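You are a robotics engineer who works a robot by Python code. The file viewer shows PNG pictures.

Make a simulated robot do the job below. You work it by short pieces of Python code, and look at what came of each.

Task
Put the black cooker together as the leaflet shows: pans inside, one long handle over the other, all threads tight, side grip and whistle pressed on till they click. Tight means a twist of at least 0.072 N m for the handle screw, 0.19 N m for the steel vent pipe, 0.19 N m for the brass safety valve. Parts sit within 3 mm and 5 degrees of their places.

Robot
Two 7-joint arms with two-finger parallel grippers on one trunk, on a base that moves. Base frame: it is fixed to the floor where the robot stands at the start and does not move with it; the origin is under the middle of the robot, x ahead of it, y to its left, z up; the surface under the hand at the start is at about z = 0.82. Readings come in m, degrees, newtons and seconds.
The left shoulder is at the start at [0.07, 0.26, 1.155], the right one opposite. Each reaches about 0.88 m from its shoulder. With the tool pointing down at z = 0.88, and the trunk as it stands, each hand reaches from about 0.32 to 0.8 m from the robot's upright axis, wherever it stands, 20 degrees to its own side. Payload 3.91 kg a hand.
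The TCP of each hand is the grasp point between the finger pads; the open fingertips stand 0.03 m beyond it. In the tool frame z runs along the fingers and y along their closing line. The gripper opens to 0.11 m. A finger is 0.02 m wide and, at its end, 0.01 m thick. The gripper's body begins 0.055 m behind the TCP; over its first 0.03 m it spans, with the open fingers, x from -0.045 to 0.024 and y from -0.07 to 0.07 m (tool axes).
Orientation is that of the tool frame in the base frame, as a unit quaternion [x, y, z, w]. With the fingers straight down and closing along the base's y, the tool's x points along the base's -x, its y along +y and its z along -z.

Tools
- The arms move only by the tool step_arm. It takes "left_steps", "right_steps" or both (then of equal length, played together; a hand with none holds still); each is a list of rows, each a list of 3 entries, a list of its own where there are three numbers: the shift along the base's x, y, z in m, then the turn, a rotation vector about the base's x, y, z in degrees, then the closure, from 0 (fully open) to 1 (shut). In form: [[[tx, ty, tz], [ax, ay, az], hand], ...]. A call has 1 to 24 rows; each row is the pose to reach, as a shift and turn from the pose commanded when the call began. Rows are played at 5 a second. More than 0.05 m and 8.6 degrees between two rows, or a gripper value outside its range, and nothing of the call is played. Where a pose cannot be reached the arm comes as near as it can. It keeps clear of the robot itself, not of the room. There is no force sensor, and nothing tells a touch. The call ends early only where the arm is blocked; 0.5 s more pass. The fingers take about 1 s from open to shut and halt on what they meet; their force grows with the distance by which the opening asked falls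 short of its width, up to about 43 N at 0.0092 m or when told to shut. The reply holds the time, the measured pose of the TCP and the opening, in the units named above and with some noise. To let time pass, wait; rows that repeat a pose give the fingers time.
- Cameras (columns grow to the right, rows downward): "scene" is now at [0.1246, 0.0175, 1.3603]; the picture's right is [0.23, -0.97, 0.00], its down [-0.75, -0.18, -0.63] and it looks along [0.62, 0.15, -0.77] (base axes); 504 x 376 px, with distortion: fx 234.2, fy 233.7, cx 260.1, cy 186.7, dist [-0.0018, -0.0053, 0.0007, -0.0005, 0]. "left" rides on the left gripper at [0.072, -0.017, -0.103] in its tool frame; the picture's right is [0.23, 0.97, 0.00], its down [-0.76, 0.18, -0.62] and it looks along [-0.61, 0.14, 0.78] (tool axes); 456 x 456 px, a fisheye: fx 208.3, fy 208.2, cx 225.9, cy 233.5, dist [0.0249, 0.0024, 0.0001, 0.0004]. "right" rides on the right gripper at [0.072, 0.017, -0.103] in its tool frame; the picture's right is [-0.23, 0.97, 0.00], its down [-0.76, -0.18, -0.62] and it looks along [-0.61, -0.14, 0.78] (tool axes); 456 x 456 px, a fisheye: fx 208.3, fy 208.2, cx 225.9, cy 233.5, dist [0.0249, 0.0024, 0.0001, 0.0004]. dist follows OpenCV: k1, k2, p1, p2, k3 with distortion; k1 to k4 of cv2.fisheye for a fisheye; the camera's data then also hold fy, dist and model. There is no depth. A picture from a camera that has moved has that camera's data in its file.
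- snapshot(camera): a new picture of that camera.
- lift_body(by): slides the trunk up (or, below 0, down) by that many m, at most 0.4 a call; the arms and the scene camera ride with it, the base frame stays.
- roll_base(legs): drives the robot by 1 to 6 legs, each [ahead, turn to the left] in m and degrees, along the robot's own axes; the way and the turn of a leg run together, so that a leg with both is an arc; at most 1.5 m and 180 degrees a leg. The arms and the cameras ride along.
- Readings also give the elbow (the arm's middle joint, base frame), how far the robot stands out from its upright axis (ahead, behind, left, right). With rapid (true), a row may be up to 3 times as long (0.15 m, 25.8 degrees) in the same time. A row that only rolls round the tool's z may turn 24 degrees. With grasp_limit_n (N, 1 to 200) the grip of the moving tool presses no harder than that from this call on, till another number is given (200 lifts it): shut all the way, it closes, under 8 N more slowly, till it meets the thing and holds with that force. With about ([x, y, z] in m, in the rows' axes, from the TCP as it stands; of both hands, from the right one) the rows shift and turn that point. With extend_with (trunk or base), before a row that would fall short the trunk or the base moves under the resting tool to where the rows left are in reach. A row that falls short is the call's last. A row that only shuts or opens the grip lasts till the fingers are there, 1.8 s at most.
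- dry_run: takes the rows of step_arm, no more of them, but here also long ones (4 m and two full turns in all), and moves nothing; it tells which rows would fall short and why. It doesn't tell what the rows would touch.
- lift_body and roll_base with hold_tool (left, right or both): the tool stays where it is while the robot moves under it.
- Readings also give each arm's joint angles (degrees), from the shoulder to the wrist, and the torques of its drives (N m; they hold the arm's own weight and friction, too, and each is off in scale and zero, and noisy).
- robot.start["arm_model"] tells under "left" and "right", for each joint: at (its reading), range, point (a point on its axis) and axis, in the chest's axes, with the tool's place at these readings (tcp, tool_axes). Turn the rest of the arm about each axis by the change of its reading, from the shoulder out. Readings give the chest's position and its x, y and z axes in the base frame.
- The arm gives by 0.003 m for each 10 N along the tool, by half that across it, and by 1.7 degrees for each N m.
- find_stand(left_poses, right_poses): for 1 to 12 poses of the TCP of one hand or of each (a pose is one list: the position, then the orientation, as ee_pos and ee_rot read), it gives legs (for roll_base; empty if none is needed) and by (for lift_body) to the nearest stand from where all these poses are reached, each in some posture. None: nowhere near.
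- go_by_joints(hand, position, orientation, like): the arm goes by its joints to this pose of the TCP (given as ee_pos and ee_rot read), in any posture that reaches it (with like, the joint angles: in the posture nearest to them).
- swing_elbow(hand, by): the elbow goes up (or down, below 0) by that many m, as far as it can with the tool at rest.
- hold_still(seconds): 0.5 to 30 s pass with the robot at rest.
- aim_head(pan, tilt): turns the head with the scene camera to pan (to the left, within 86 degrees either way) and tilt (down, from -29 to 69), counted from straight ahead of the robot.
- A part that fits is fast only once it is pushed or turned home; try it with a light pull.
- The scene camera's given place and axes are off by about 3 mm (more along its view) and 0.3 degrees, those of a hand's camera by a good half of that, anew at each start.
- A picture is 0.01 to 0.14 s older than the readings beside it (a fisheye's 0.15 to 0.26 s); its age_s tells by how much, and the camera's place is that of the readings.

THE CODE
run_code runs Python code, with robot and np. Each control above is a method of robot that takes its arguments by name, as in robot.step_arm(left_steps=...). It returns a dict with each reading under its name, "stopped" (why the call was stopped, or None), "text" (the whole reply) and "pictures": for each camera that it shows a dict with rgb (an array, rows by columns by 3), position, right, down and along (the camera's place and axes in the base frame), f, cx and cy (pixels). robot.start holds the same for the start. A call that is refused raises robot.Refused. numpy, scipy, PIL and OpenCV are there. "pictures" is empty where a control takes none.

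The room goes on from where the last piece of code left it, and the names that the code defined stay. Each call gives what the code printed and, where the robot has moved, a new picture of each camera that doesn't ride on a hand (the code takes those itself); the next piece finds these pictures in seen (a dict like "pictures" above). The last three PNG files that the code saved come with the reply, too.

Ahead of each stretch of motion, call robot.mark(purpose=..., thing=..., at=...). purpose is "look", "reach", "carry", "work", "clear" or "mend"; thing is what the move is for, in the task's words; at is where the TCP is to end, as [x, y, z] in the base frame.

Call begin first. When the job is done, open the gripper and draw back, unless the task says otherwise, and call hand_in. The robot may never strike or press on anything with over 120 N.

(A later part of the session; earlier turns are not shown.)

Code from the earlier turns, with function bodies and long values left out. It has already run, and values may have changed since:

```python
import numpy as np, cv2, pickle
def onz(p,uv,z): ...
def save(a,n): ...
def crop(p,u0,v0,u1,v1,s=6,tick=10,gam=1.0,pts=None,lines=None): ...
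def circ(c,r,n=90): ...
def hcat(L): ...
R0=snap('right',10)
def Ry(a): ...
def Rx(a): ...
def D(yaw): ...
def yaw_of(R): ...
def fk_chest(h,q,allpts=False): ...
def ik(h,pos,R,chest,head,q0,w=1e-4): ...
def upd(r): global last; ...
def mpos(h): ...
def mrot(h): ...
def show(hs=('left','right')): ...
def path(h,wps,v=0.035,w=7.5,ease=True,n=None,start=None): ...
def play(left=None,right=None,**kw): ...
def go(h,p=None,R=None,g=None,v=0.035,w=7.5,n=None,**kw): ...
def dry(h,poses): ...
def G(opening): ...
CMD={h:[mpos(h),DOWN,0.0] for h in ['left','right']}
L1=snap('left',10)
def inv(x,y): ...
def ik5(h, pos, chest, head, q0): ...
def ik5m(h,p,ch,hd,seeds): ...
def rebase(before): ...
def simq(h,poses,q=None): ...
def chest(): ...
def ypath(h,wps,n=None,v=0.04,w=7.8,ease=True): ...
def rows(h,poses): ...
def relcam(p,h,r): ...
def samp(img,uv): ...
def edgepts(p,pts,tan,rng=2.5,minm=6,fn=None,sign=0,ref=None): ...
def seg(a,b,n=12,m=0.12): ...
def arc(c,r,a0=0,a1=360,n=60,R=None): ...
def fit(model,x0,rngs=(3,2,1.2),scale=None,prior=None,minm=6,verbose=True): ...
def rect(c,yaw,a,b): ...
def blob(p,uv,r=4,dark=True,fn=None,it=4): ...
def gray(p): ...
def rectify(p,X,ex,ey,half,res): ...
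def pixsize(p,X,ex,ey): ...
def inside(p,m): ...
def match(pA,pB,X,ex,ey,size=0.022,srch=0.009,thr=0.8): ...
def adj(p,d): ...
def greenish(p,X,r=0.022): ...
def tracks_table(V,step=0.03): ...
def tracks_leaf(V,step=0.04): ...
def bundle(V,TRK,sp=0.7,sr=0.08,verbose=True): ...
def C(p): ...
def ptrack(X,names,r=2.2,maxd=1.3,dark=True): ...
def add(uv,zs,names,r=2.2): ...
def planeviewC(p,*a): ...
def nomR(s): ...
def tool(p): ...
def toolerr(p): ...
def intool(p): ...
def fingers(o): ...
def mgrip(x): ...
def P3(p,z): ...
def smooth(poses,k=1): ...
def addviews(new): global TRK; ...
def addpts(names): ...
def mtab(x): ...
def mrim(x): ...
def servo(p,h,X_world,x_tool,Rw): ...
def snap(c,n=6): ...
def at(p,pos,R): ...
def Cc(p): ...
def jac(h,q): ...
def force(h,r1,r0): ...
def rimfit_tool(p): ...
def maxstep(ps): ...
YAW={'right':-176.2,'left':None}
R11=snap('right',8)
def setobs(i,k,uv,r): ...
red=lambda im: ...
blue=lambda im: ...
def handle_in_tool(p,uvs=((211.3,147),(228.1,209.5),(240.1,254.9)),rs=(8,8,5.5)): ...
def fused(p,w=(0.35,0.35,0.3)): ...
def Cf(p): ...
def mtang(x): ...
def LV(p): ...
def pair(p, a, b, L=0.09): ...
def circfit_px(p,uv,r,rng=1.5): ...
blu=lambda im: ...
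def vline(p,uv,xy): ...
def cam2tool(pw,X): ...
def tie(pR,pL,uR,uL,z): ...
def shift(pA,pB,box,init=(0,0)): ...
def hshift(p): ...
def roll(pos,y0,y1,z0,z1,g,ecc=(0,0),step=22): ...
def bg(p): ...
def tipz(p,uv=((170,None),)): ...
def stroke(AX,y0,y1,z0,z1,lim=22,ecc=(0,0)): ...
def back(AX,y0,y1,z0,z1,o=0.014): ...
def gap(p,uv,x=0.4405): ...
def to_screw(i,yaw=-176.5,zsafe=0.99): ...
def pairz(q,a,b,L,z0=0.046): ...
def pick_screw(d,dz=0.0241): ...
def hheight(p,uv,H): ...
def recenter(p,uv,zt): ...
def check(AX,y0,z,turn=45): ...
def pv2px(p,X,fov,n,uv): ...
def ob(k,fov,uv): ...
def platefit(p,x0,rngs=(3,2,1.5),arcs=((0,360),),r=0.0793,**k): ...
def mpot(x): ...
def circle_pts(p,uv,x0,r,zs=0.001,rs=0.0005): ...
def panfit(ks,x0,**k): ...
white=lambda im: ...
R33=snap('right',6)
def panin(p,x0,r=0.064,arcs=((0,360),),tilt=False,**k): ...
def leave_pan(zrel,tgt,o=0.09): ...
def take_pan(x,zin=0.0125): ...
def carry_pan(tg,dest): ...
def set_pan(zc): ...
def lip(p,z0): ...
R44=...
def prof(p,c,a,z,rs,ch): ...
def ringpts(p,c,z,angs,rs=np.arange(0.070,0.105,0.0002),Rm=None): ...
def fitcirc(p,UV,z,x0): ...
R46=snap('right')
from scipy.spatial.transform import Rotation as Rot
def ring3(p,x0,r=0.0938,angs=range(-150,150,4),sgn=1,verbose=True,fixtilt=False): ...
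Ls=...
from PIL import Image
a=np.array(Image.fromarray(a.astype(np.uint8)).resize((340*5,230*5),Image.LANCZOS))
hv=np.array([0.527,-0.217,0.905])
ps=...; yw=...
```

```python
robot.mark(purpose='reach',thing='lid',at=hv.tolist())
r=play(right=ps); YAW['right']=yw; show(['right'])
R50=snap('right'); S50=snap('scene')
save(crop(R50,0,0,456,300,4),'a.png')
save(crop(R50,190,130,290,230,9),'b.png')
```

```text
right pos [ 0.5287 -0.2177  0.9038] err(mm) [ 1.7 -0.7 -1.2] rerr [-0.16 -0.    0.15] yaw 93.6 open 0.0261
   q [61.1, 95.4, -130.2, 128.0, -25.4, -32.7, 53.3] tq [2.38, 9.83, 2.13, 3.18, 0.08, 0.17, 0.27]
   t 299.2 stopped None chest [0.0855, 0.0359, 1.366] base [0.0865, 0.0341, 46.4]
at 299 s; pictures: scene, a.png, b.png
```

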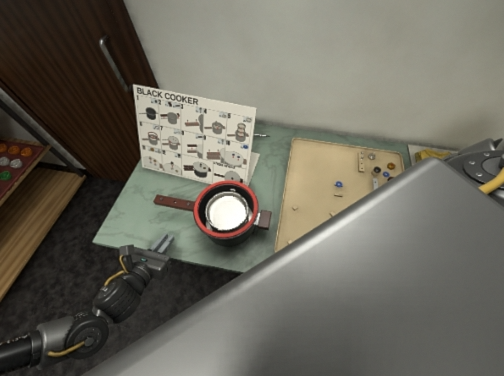

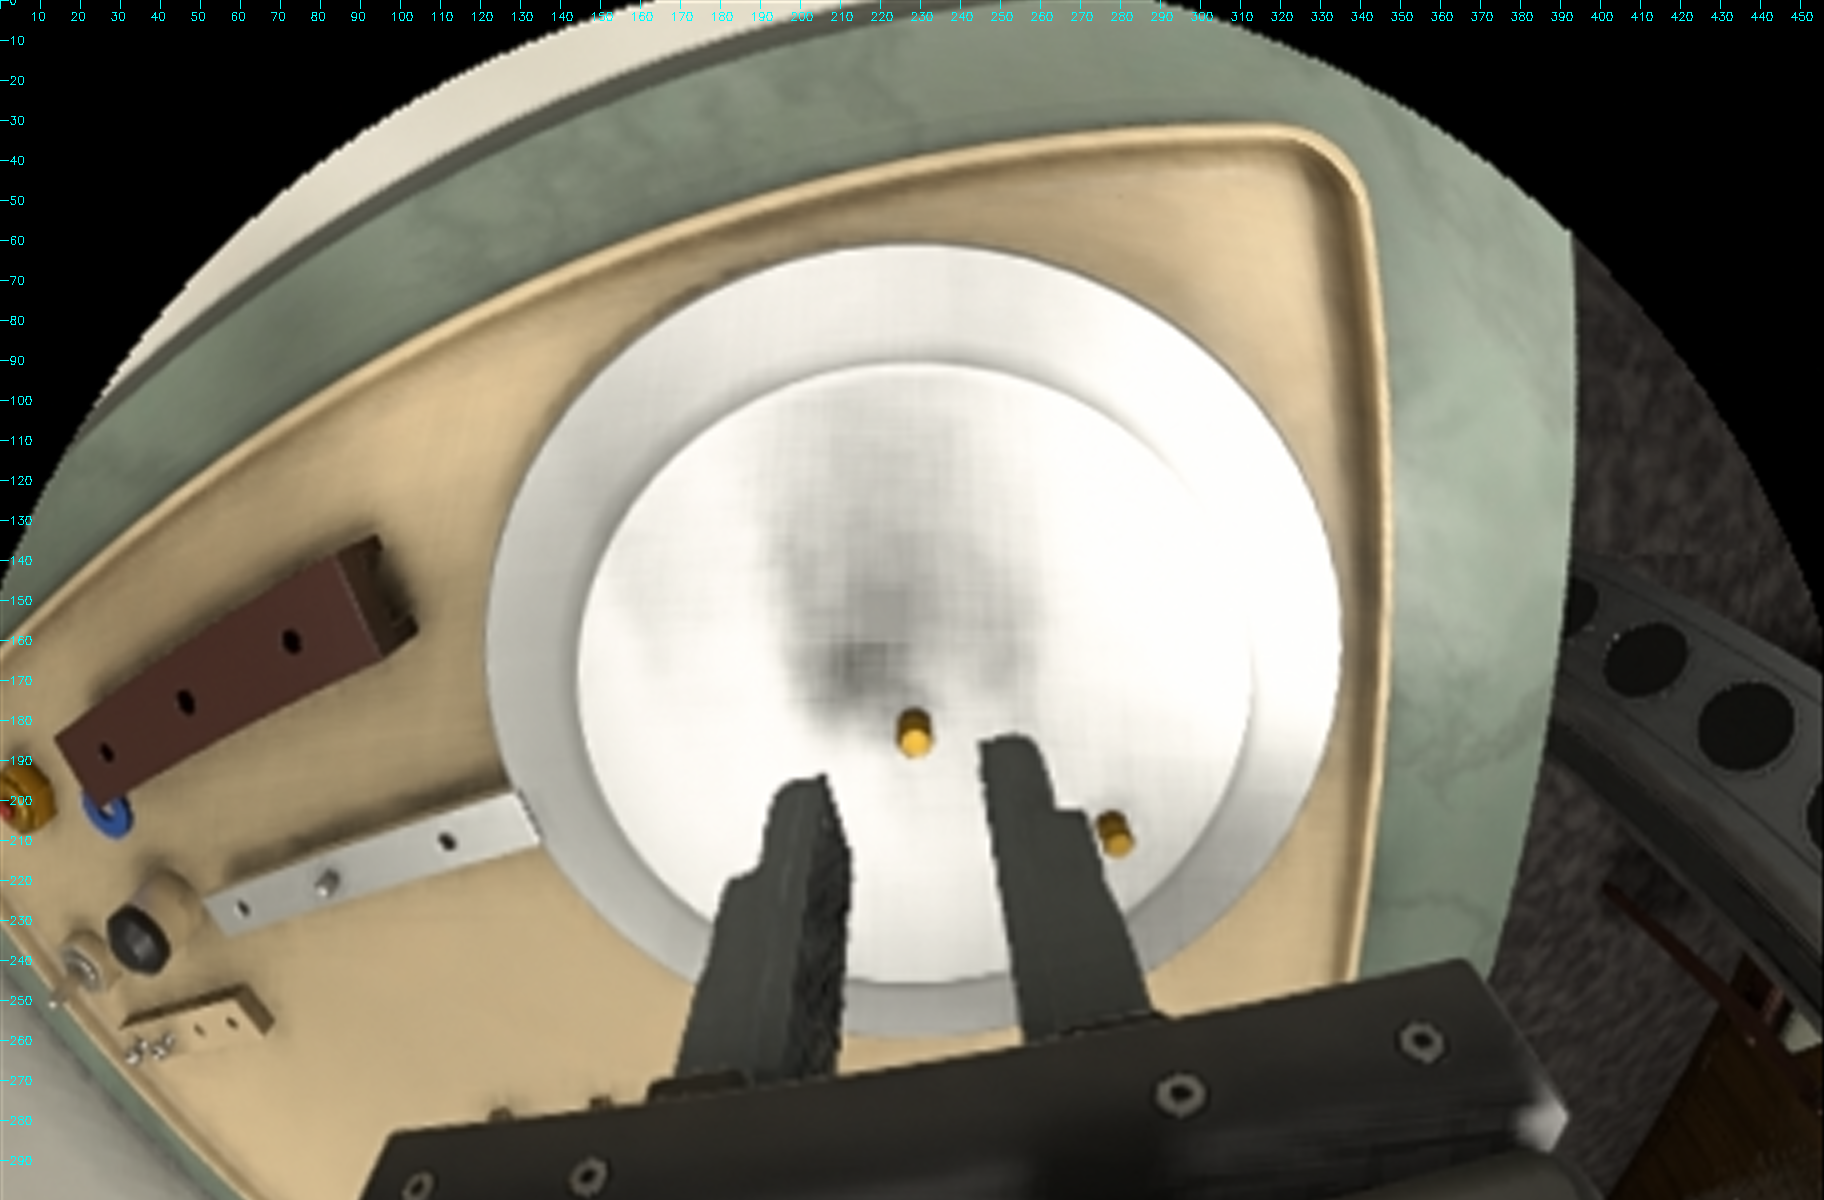

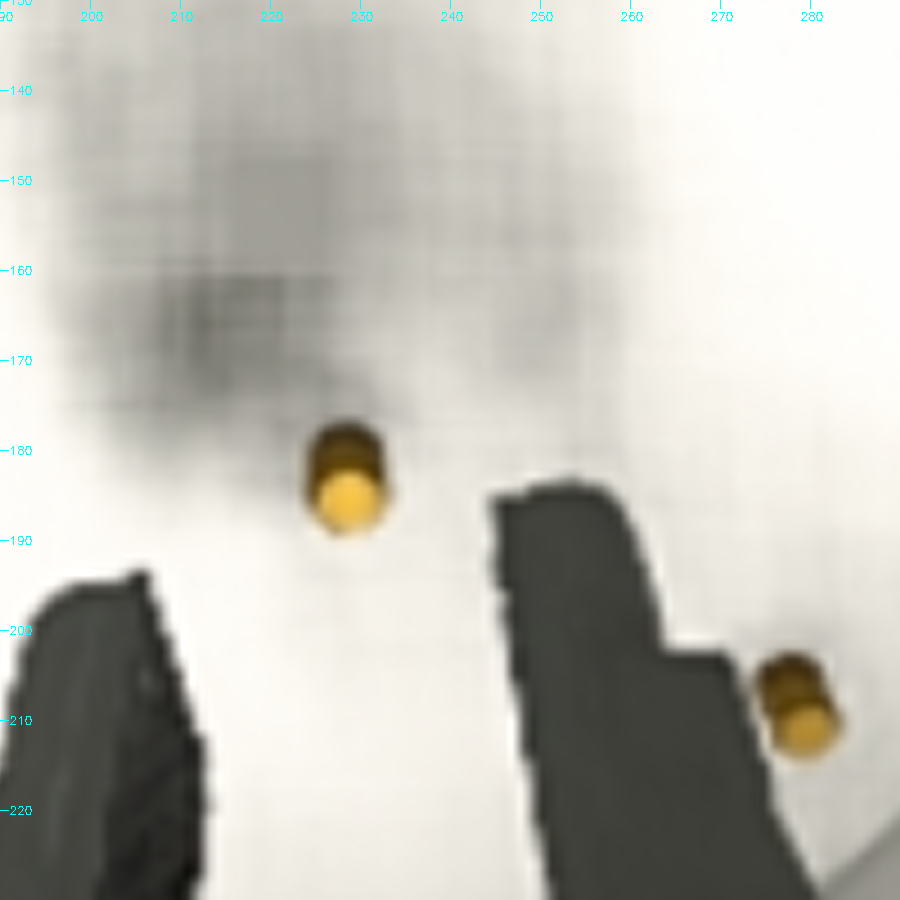

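```python
v50=Cf(R50); q=intool(R50)
# tang holes as height check
h_in=blob(R50,(111.5,210.3),r=3); h_out=blob(R50,(60.7,227),r=2.5)
print(h_in,h_out)
for z in (0.838,0.8404,0.842):
    A=onz(v50,h_in[:2] if len(h_in)>1 else h_in,z); B=onz(v50,h_out[:2],z); print(z,np.round(A,4),np.round(B,4),np.linalg.norm(A-B),np.degrees(np.arctan2(*(B-A)[[1,0]])))
for z in (0.836,0.838,0.840):
    x=fit(lambda x:[(v50,)+arc(np.r_[x[:2],z],x[2],-250,-15,80)],np.array([0.527,-0.217,0.099]),rngs=(5,3,1.5),minm=4); print('rim',z,np.round(x,4))
for z in (0.838,0.840,0.842):
    x=fit(lambda x:[(v50,)+arc(np.r_[x[:2],z],x[2],-100,30,50),(v50,)+arc(np.r_[x[:2],z],x[2],70,100,10),(v50,)+arc(np.r_[x[:2],z],x[2],140,190,15)],np.array([0.527,-0.217,0.076]),rngs=(5,3,1.5),minm=3); print('plateau',z,np.round(x,4))
for z in (0.848,0.850,0.852): print('top',z,np.round(onz(v50,(228.8-0.0,185.5),z),4),np.round(onz(v50,(279.5,210.6),z),4))
for z in (0.838,0.840,0.842): print('base',z,np.round(onz(v50,(228.4,180.7),z),4),np.round(onz(v50,(277.7,206.0),z),4))
```

```text
[111.75344412 210.44104558] [ 60.78944947 226.92488661]
0.838 [ 0.6542 -0.2082  0.838 ] [ 0.7455 -0.203   0.838 ] 0.09150925463179732 3.2633936256215663
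0.8404 [ 0.6523 -0.2094  0.8404] [ 0.7424 -0.2042  0.8404] 0.0902403970783637 3.26339362562154
0.842 [ 0.651  -0.2102  0.842 ] [ 0.7402 -0.2051  0.842 ] 0.08939449204274144 3.263393625621558
76/80:-0.00~0.29
rim 0.836 [ 0.5264 -0.2156  0.102 ]
76/80:0.00~0.30
rim 0.838 [ 0.5263 -0.2165  0.1008]
76/80:-0.01~0.29
rim 0.84 [ 0.5262 -0.2173  0.0996]
50/50:0.01~0.07 10/10:0.04~0.22 14/15:-0.00~0.11
plateau 0.838 [ 0.5266 -0.2158  0.0778]
50/50:0.00~0.07 10/10:0.05~0.22 14/15:-0.07~0.10
plateau 0.84 [ 0.5265 -0.2167  0.0769]
50/50:0.01~0.07 10/10:0.04~0.22 14/15:-0.00~0.11
plateau 0.842 [ 0.5263 -0.2176  0.076 ]
top 0.848 [ 0.5267 -0.2156  0.848 ] [ 0.4836 -0.1827  0.848 ]
top 0.85 [ 0.5266 -0.2165  0.85  ] [ 0.484  -0.1841  0.85  ]
top 0.852 [ 0.5265 -0.2174  0.852 ] [ 0.4844 -0.1854  0.852 ]
base 0.838 [ 0.5269 -0.2157  0.838 ] [ 0.4833 -0.1817  0.838 ]
base 0.84 [ 0.5268 -0.2166  0.84  ] [ 0.4837 -0.183   0.84  ]
base 0.842 [ 0.5267 -0.2174  0.842 ] [ 0.4841 -0.1842  0.842 ]
at 299 s; pictures: none, as the robot has not moved
```

```python
st=onz(q,(228.8,185.5),0.9043-0.8503); print(st)
Rl=D(-266.7)
gl=CMD['right'][0]+CMD['right'][1].apply([st[0],st[1],0]); gl[2]=0.8703; print(gl)
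robot.mark(purpose='reach',thing='lid',at=gl.tolist())
r0=play(right=path('right',[(P3(gl,0.885),Rl,G(0.022)),(gl,Rl,G(0.018))],v=0.011)); YAW['right']=-266.7; show(['right']); print(force('right',r0,r))
R51=snap('right')
save(crop(R51,190,150,290,250,9),'b.png')
```

```text
[-0.0007891  0.0010347  0.054    ]
[ 0.52591906 -0.21627554  0.8703    ]
right pos [ 0.5273 -0.2166  0.871 ] err(mm) [ 1.4 -0.3  0.7] rerr [-0.33  0.15 -0.22] yaw 93.1 open 0.0184
   q [57.2, 88.7, -133.9, 122.9, -16.1, -32.7, 53.0] tq [2.33, 10.15, 1.15, 3.2, 0.24, 0.12, 0.27]
   t 300.5 stopped None chest [0.0855, 0.036, 1.366] base [0.0865, 0.0341, 46.4]
[-0.2 -0.5  0.2]
at 301 s; pictures: scene, b.png
```

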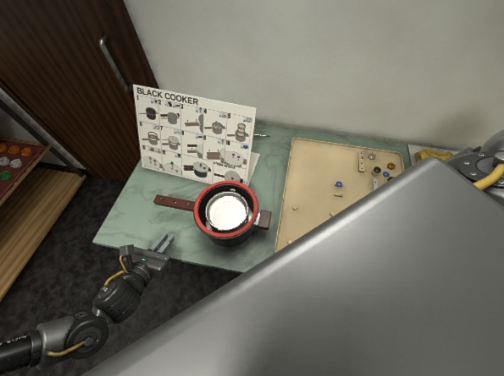

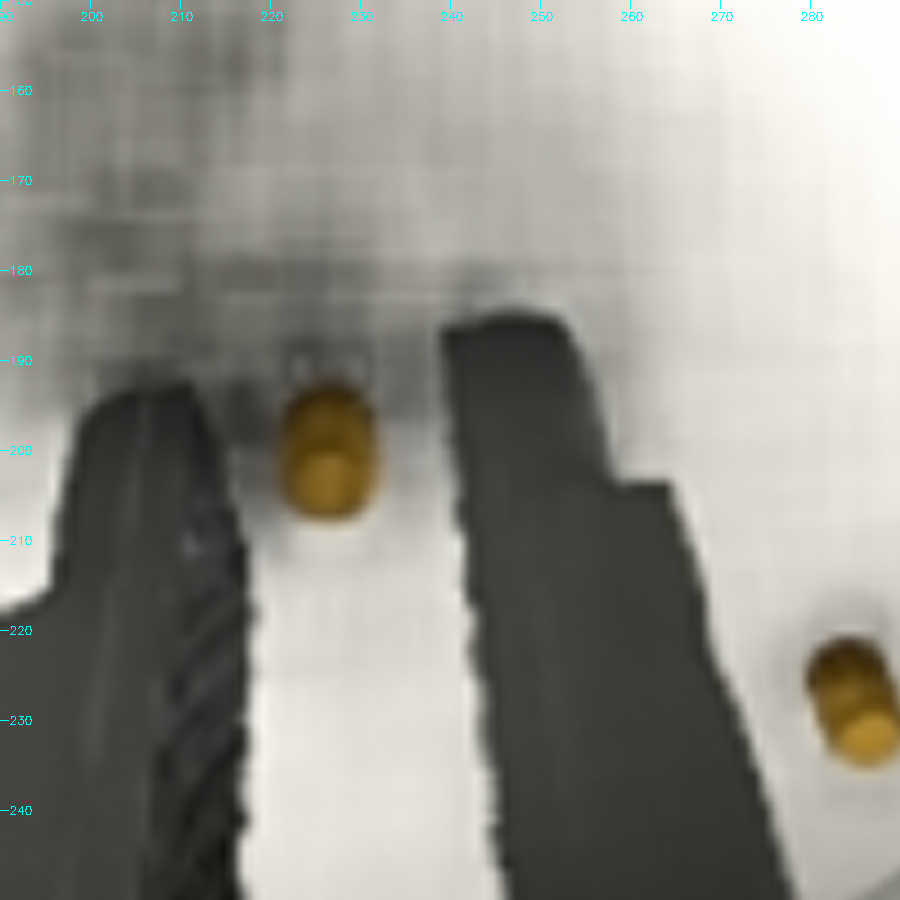

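```python
q=intool(R51)
for z in (0.019,0.020,0.021): print(z,np.round(onz(q,(226.5,203.8),z),4),np.round(onz(q,(226.5,197.2),z+0.010),4))
def lidfit(p,x0,tilt=False,verbose=True):
    # lid in tool frame: centre of plateau (x,y,z), rim 1.5mm lower
    def model(x):
        Rm=Rot.from_rotvec([x[3],x[4],0],degrees=True)
        return [(p,)+arc(x[:3]+Rm.apply([0,0,0.0015]),0.1005,-80,120,70,R=Rm.as_matrix()),(p,)+arc(x[:3],0.0769,-110,40,40,R=Rm.as_matrix())]
    x=fit(model,np.array(x0,float),rngs=(5,3,1.5),scale=[.001,.001,.001,1,1],minm=4,verbose=verbose)
    return x,[m[1] for m in model(x)]
try:
    x51,Ls=lidfit(q,[0,0,0.0303,0,0]); print(np.round(x51,4))
except Exception as e:
    import traceback; traceback.print_exc()
save(crop(q,0,0,456,300,4,lines=Ls),'a.png')
```

```text
0.019 [ 0.0022 -0.0005  0.019 ] [ 0.002  -0.0005  0.029 ]
0.02 [ 0.0016 -0.0006  0.02  ] [ 0.0014 -0.0006  0.03  ]
0.021 [ 0.0011 -0.0008  0.021 ] [ 0.0009 -0.0007  0.031 ]
Traceback (most recent call last):
  File "code123", line 11, in <module>
    x51,Ls=lidfit(q,[0,0,0.0303,0,0]); print(np.round(x51,4))
           ~~~~~~^^^^^^^^^^^^^^^^^^^^
  File "code123", line 8, in lidfit
    x=fit(model,np.array(x0,float),rngs=(5,3,1.5),scale=[.001,.001,.001,1,1],minm=4,verbose=verbose)
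  File "<string>", line 30, in fit
  File "code123", line 7, in model
    return [(p,)+arc(x[:3]+Rm.apply([0,0,0.0015]),0.1005,-80,120,70,R=Rm.as_matrix()),(p,)+arc(x[:3],0.0769,-110,40,40,R=Rm.as_matrix())]
                 ~~~^^^^^^^^^^^^^^^^^^^^^^^^^^^^^^^^^^^^^^^^^^^^^^^^^^^^^^^^^^^^^^^^^
  File "<string>", line 24, in arc
AttributeError: 'numpy.ndarray' object has no attribute 'apply'
at 301 s; pictures: a.png
```

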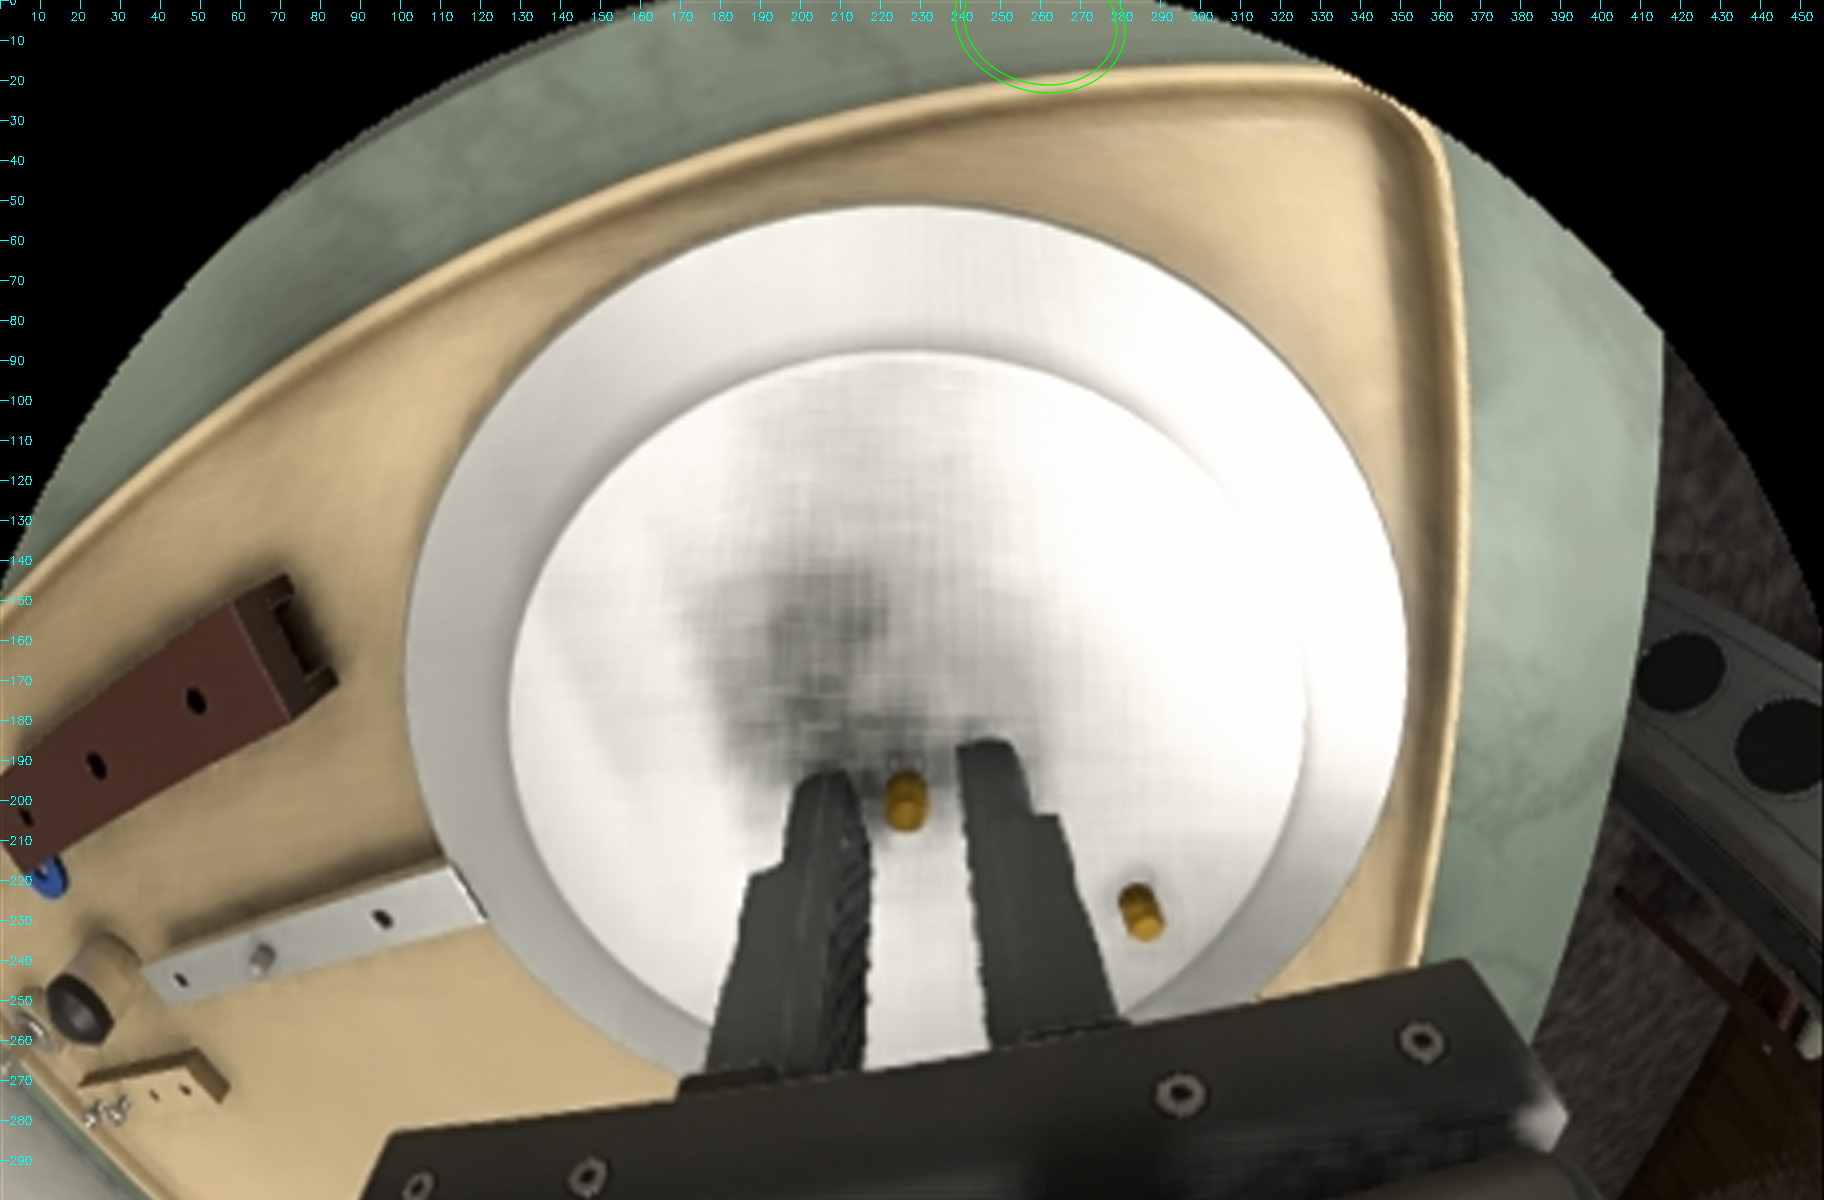

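```python
def lidfit(p,x0,verbose=True):
    def model(x):
        Rm=Rot.from_rotvec([x[3],x[4],0],degrees=True)
        return [(p,)+arc(x[:3]+Rm.apply([0,0,0.0015]),0.1005,-80,110,70,R=Rm),(p,)+arc(x[:3],0.0769,-110,30,40,R=Rm)]
    x=fit(model,np.array(x0,float),rngs=(5,3,1.5),scale=[.001,.001,.001,1,1],minm=4,verbose=verbose)
    return x,[m[1] for m in model(x)]
x51,Ls=lidfit(q,[0.001,0,0.0303,0,0]); print(np.round(x51,4))
x50,_=lidfit(intool(R50),[0.0,0.001,0.0643,0,0]); print(np.round(x50,4))
hi=blob(R51,(95.5,229.5),r=3); ho=blob(R51,(45.3,245),r=2.5)
for z in (0.029,0.030,0.031):
    A=onz(q,hi,z);B=onz(q,ho,z);print(z,np.round(A,4),np.round(B,4),np.linalg.norm(A-B))
```

```text
70/70:0.00~0.15 40/40:-0.00~0.09
[ 1.100e-03 -4.000e-04  3.100e-02  1.015e-01 -4.878e-01]
70/70:-0.00~0.13 40/40:0.00~0.06
[-0.001   0.0011  0.0648 -0.1624 -0.3194]
0.029 [ 0.0015 -0.125   0.029 ] [ 0.0006 -0.2147  0.029 ] 0.08966213611151645
0.03 [ 0.001 -0.126  0.03 ] [ 1.000e-04 -2.164e-01  3.000e-02] 0.09032617024163402
0.031 [ 0.0004 -0.1271  0.031 ] [-0.0005 -0.2181  0.031 ] 0.0909902043717516
at 301 s; pictures: none, as the robot has not moved
```

```python
gl2=gl+Rl.apply([0.0008,-0.0004,0.0015])
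robot.mark(purpose='reach',thing='lid',at=gl2.tolist())
r=play(right=[(gl2,Rl,G(0.011)),(gl2,Rl,1.0)]); show(['right']); r0=r
R52=snap('right'); x52,_=lidfit(intool(R52),[0.0,0,0.0295,0,0]); print(np.round(x52,4))
up=gl2+np.array([0,0.002,0.030])
robot.mark(purpose='carry',thing='lid',at=up.tolist())
r=play(right=path('right',[(up,Rl,1.0)],v=0.009)); show(['right']); print(force('right',r,r0))
R53=snap('right'); x53,Ls=lidfit(intool(R53),x52); print(np.round(x53,4))
save(crop(intool(R53),0,0,456,300,3,lines=Ls),'a.png')
```

```text
STOPPED stopped in row 2 (right hand): the arm was blocked; the commanded pose is now the measured one
clock: 301.4
left_ee_pos: [0.3325, 0.4214, 0.8754]
left_ee_rot: [0.852, -0.001, 0.524, -0.001]
left_opening: 0.0108
left_joint angles: [50.1, 33.3, -124.3, 100.1, 39.8, -24.4, -125.4]
left_joint torques: [15.84, 4.09, 5.0, 4.88, 1.52, 0.49, 0.11]
left_elbow: [-0.0224, 0.5706, 1.138]
right_ee_pos: [0.5275, -0.2168, 0.8709]
right_ee_rot: [0.726, -0.688, 0.001, -0.001]
right_opening: 0.0069
right_joint angles: [57.1, 88.8, -134.0, 122.8, -15.6, -32.5, 52.7]
right_joint torques: [2.87, 10.15, 1.26, 2.25, 0.06, 0.0, 0.2]
right_elbow: [0.6028, -0.3458, 1.3321]
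right joints allow a turn about the tool's z of: [120.0, -220.0]
trunk travel left (down, up): [-0.875, 0.065]
robot x, y, heading: [0.0865, 0.0341, 46.4]
stands out: [0.484, 0.284, 0.528, 0.707]
chest position: [0.0853, 0.0358, 1.366]
chest axes: [[0.6914, 0.7224, 0.0], [-0.7224, 0.6914, 0.0], [0.0, 0.0, 1.0]]
head pan, tilt: [-32.1, 58.0]
stopped in row 2 (right hand): the arm was blocked; the commanded pose is now the measured one
right pos [ 0.5275 -0.2168  0.8709] err(mm) [1.1 0.3 2.1] rerr [ 0.   -0.16 -0.22] yaw 93.1 open 0.0069
   q [57.1, 88.8, -134.0, 122.8, -15.6, -32.5, 52.7] tq [2.87, 10.15, 1.26, 2.25, 0.06, 0.0, 0.2]
   t 301.4 stopped stopped in row 2 (right hand): the arm was blocked; the commanded pose is now the measured one chest [0.0853, 0.0358, 1.366] base [0.0865, 0.0341, 46.4]
70/70:-0.00~0.15 40/40:-0.01~0.09
[ 7.000e-04  1.000e-04  3.060e-02  5.040e-02 -1.881e-01]
right pos [ 0.5276 -0.2144  0.9003] err(mm) [1.2 0.7 1.5] rerr [-0.25  0.24 -0.3 ] yaw 93.0 open 0.0069
   q [59.7, 94.1, -129.5, 127.6, -24.7, -32.9, 54.5] tq [2.94, 10.95, 2.29, 3.72, 0.08, 0.18, 0.29]
   t 302.7 stopped None chest [0.0858, 0.0356, 1.366] base [0.0865, 0.0341, 46.4]
[-0.5  0.5  8.6]
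69/70:0.01~0.19 40/40:-0.01~0.08
[ 7.00e-04  1.00e-04  3.05e-02  1.28e-02 -1.81e-01]
at 303 s; pictures: scene, a.png
```

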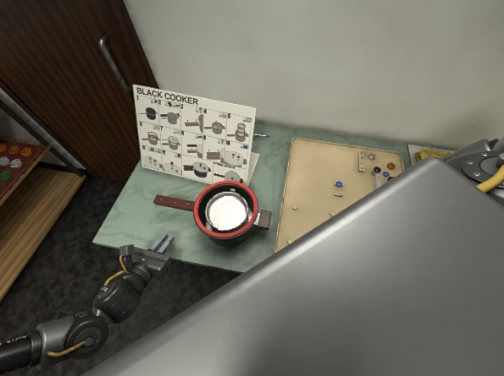

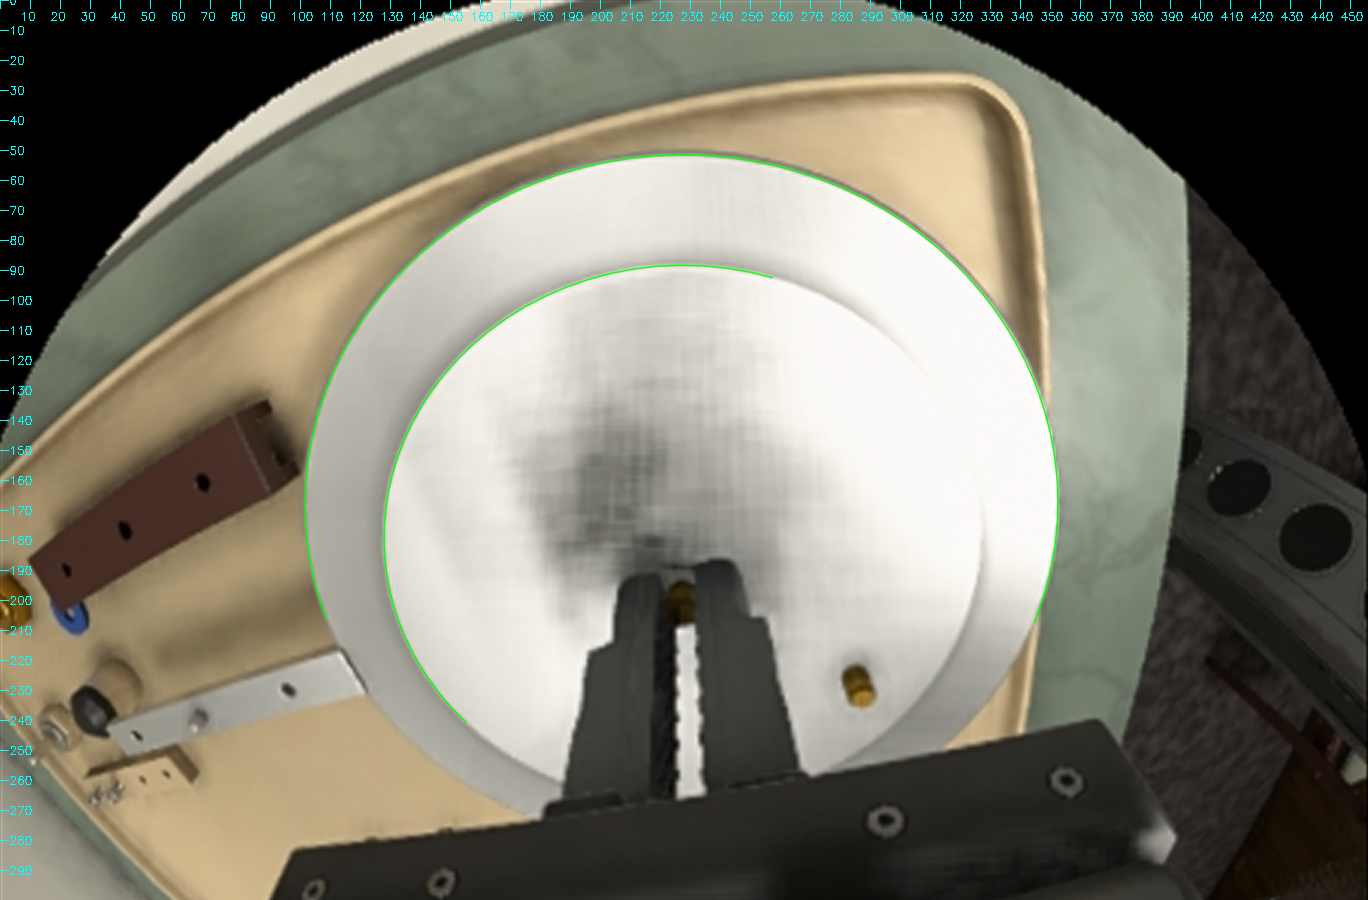

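```python
CMD['right'][0]=CMD['right'][0]+np.array([0.0005,0.0003,0.002])
q=intool(R53)
hi=blob(R53,(96.3,230),r=3); ho=blob(R53,(45.5,245.3),r=2.5)
A=onz(q,hi,0.0297);B=onz(q,ho,0.0297);print(np.round(A,4),np.round(B,4),np.linalg.norm(A-B))
lidT=x53[:3].copy(); print('tang dir in tool',np.degrees(np.arctan2(*(B-lidT)[[1,0]])),np.degrees(np.arctan2(*(B-A)[[1,0]])))
yl=-177.0
hl=np.array([0.4640,0.2643,0])-D(yl).apply(lidT); hl[2]=0.988
ps,yw=ypath('right',[(np.array([0.535,-0.19,0.925]),-256,1.0),(np.array([0.555,-0.09,0.962]),-222,1.0),(np.array([0.555,0.02,0.992]),-192,1.0),(np.array([0.51,0.16,1.0]),-179,1.0),(np.array([0.472,0.25,0.998]),yl,1.0),(hl,yl,1.0)],v=0.03,w=6.5)
print(len(ps),maxstep(ps))
for p_,R_,g_ in ps:
    tip=p_+R_.apply([0,-0.235,0.035]); 
    print(np.round(p_,3),'tip',np.round(tip,3),'skirt z',round(p_[2]-0.0445,3),'gap to pot',round(np.hypot(p_[0]-0.4643,p_[1]-0.2643)-0.197,3),'leaflet x',round(0.595+(tip[2]-0.822)*0.56,3))
print(dry('right',ps[:24]))
```

```text
[ 0.0006 -0.1254  0.0297] [-1.000e-04 -2.152e-01  2.970e-02] 0.08980463762502638
tang dir in tool -90.19878785634728 -90.41575777050453
22 (np.float64(0.03), 6.4)
[ 0.529 -0.208  0.907] tip [ 0.763 -0.183  0.872] skirt z 0.863 gap to pot 0.28 leaflet x 0.623
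[ 0.533 -0.195  0.92 ] tip [ 0.763 -0.148  0.885] skirt z 0.875 gap to pot 0.268 leaflet x 0.63
[ 0.537 -0.178  0.929] tip [ 0.761 -0.105  0.894] skirt z 0.885 gap to pot 0.251 leaflet x 0.636
[ 0.541 -0.159  0.936] tip [ 0.755 -0.062  0.901] skirt z 0.892 gap to pot 0.233 leaflet x 0.639
[ 0.545 -0.14   0.943] tip [ 0.747 -0.02   0.908] skirt z 0.899 gap to pot 0.216 leaflet x 0.643
[ 0.549 -0.122  0.95 ] tip [0.736 0.021 0.915] skirt z 0.906 gap to pot 0.198 leaflet x 0.647
[ 0.552 -0.103  0.957] tip [0.722 0.06  0.922] skirt z 0.913 gap to pot 0.18 leaflet x 0.651
[ 0.555 -0.082  0.964] tip [0.706 0.098 0.929] skirt z 0.92 gap to pot 0.161 leaflet x 0.655
[ 0.555 -0.059  0.97 ] tip [0.685 0.137 0.935] skirt z 0.926 gap to pot 0.139 leaflet x 0.659
[ 0.555 -0.035  0.977] tip [0.662 0.174 0.942] skirt z 0.932 gap to pot 0.116 leaflet x 0.662
[ 0.555 -0.012  0.983] tip [0.638 0.208 0.948] skirt z 0.939 gap to pot 0.094 leaflet x 0.666
[0.555 0.012 0.99 ] tip [0.613 0.239 0.955] skirt z 0.945 gap to pot 0.071 leaflet x 0.669
[0.549 0.038 0.993] tip [0.591 0.269 0.958] skirt z 0.949 gap to pot 0.045 leaflet x 0.671
[0.54  0.066 0.995] tip [0.572 0.299 0.96 ] skirt z 0.95 gap to pot 0.015 leaflet x 0.672
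[0.531 0.094 0.996] tip [0.552 0.328 0.961] skirt z 0.952 gap to pot -0.014 leaflet x 0.673
[0.522 0.122 0.998] tip [0.532 0.357 0.963] skirt z 0.953 gap to pot -0.044 leaflet x 0.674
[0.513 0.151 0.999] tip [0.513 0.386 0.964] skirt z 0.955 gap to pot -0.073 leaflet x 0.675
[0.502 0.178 1.   ] tip [0.497 0.413 0.965] skirt z 0.955 gap to pot -0.103 leaflet x 0.675
[0.491 0.205 0.999] tip [0.483 0.44  0.964] skirt z 0.954 gap to pot -0.132 leaflet x 0.675
[0.479 0.233 0.998] tip [0.469 0.467 0.963] skirt z 0.954 gap to pot -0.162 leaflet x 0.674
[0.469 0.255 0.995] tip [0.457 0.489 0.96 ] skirt z 0.95 gap to pot -0.186 leaflet x 0.672
[0.463 0.264 0.988] tip [0.451 0.499 0.953] skirt z 0.944 gap to pot -0.196 leaflet x 0.668
every row is in reach
at 303 s; pictures: scene
```

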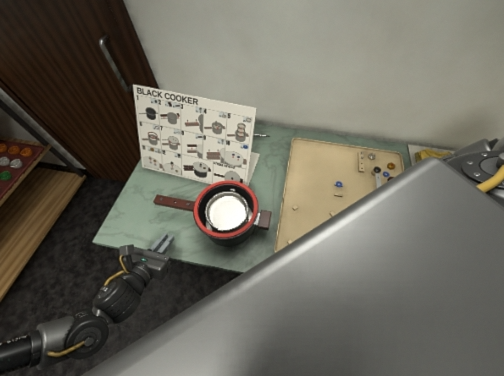

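```python
robot.mark(purpose='carry',thing='lid',at=hl.tolist())
r=play(right=ps); YAW['right']=yw; show(['right'])
R54=snap('right'); L54=snap('left'); S54=snap('scene')
x54,Ls=lidfit(intool(R54),x53); print(np.round(x54,4))
save(crop(intool(R54),0,0,456,300,3),'a.png')
save(crop(L54,160,0,456,230,5,gam=0.7),'b.png')
save(crop(S54,140,160,290,260,8,gam=0.7),'c.png')
```

```text
right pos [0.4634 0.2633 0.9872] err(mm) [ 0.1 -1.1 -0.8] rerr [ 0.23  0.12 -0.59] yaw -177.6 open 0.0069
   q [86.7, 15.9, -110.1, 111.6, -71.3, -10.7, 48.3] tq [22.72, 1.06, 7.93, 0.42, 0.21, 0.18, 0.18]
   t 307.6 stopped None chest [0.0856, 0.0358, 1.364] base [0.0865, 0.0341, 46.4]
70/70:0.09~0.30 40/40:-0.01~0.09
[ 7.000e-04  1.000e-04  3.060e-02 -7.070e-02 -3.066e-01]
at 308 s; pictures: scene, a.png, b.png, c.png
```

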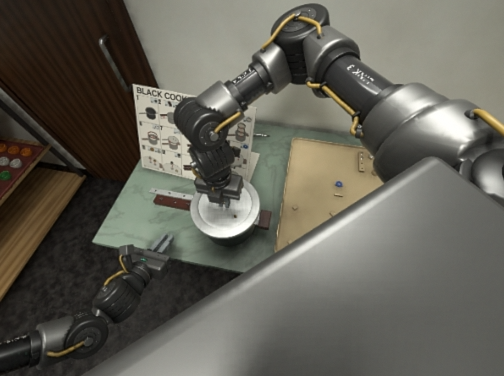

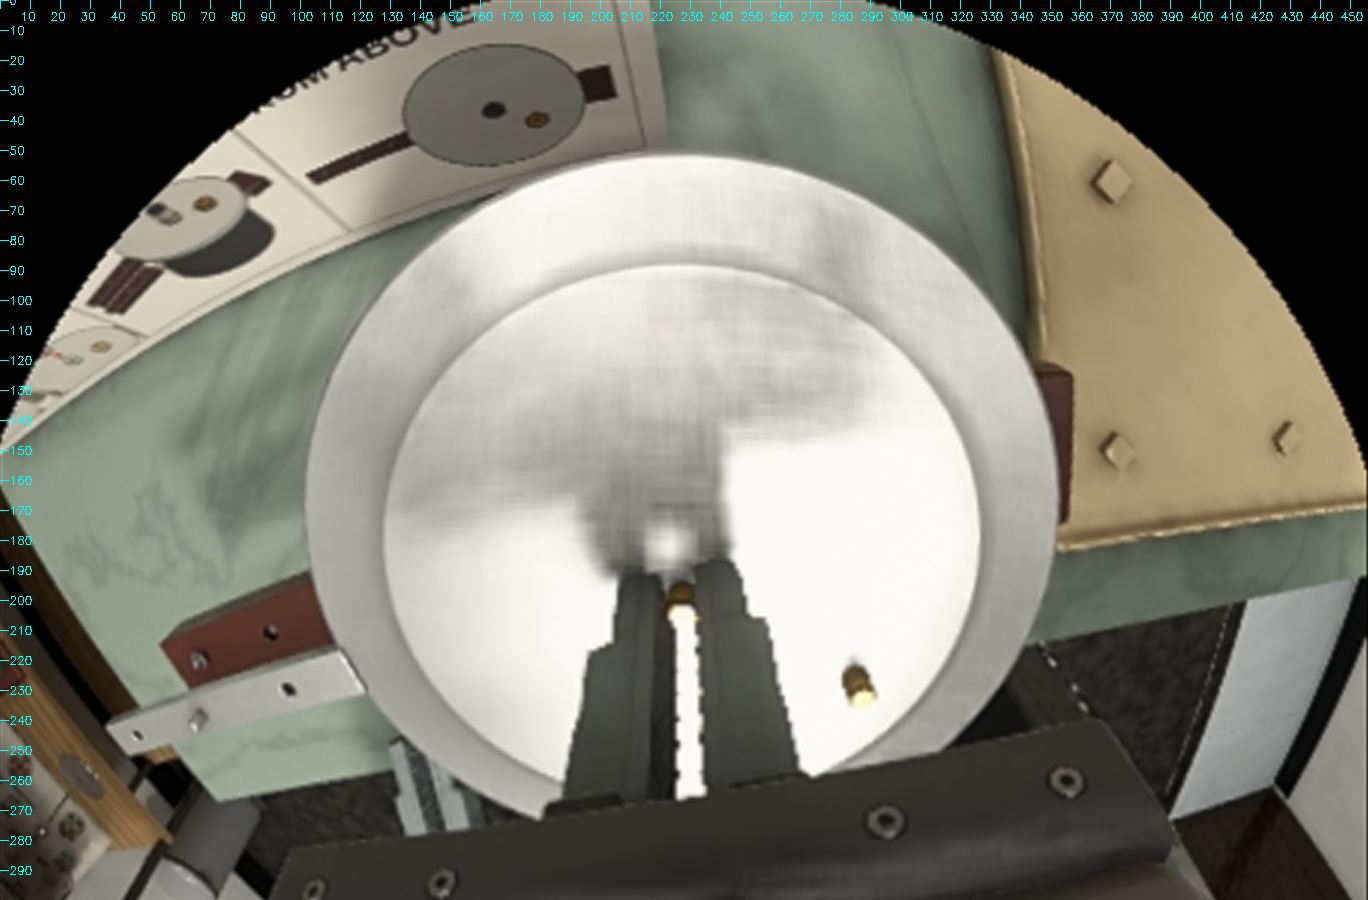

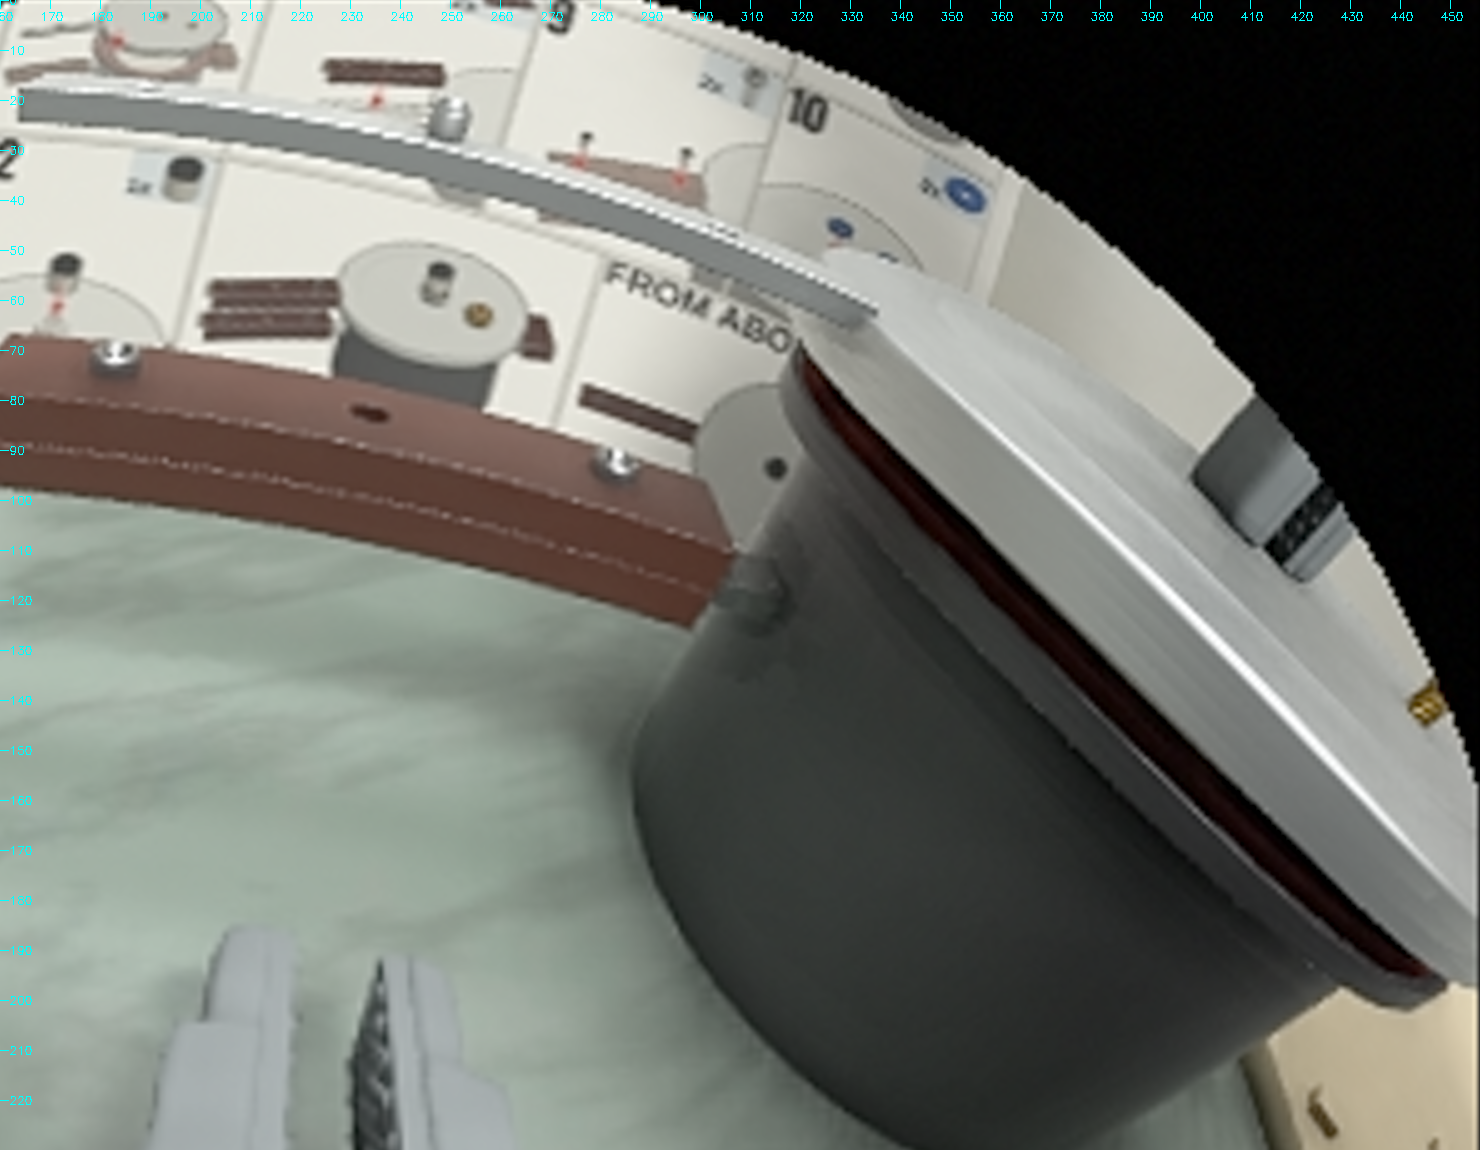

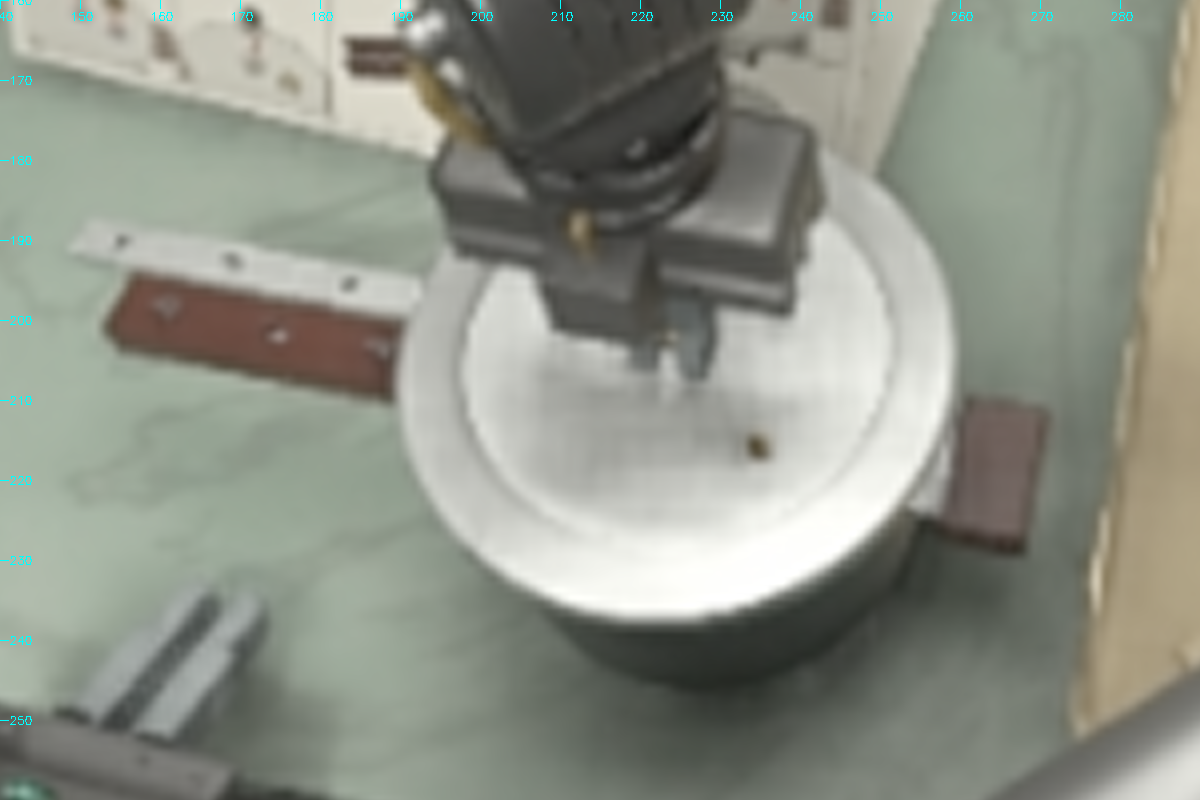

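```python
q=intool(R54); lv=LV(L54)
save(hcat([crop(q,30,185,130,260,8),]),'a.png')
hm=blob(R54,(89.8,210.7),r=2.5); print(hm)
for z in (0.079,0.080,0.081): print(z,np.round(onz(q,hm,z),4),np.round(onz(q,(66.5,219.8),z-0.003),4))
hi=blob(R54,(96.3,230),r=3); ho=blob(R54,(45.5,245.3),r=2.5); print(np.round(onz(q,hi,0.0297),4),np.round(onz(q,ho,0.0297),4))
# left view: handle hole and lid
hmL=blob(L54,(234,82.3),r=3); print(hmL,np.round(onz(lv,hmL,0.9075),4))
c0=np.array([0.4643,0.2643])
Ls=[circ([*c0,0.9555],0.1005),circ([*c0,0.943],0.1005),circ([*c0,0.9265],0.0965)]
save(crop(lv,300,30,456,220,7,gam=0.7,lines=Ls),'b.png')
```

```text
[ 89.5031416  211.13697486]
0.079 [ 0.001  -0.1683  0.079 ] [ 0.0017 -0.211   0.076 ]
0.08 [ 0.0006 -0.1693  0.08  ] [ 0.0013 -0.2123  0.077 ]
0.081 [ 0.0003 -0.1703  0.081 ] [ 0.0009 -0.2135  0.078 ]
[ 0.0007 -0.1251  0.0297] [ 2.000e-04 -2.145e-01  2.970e-02]
[234.2550964   82.74667211] [0.4549 0.4331 0.9075]
at 308 s; pictures: a.png, b.png
```

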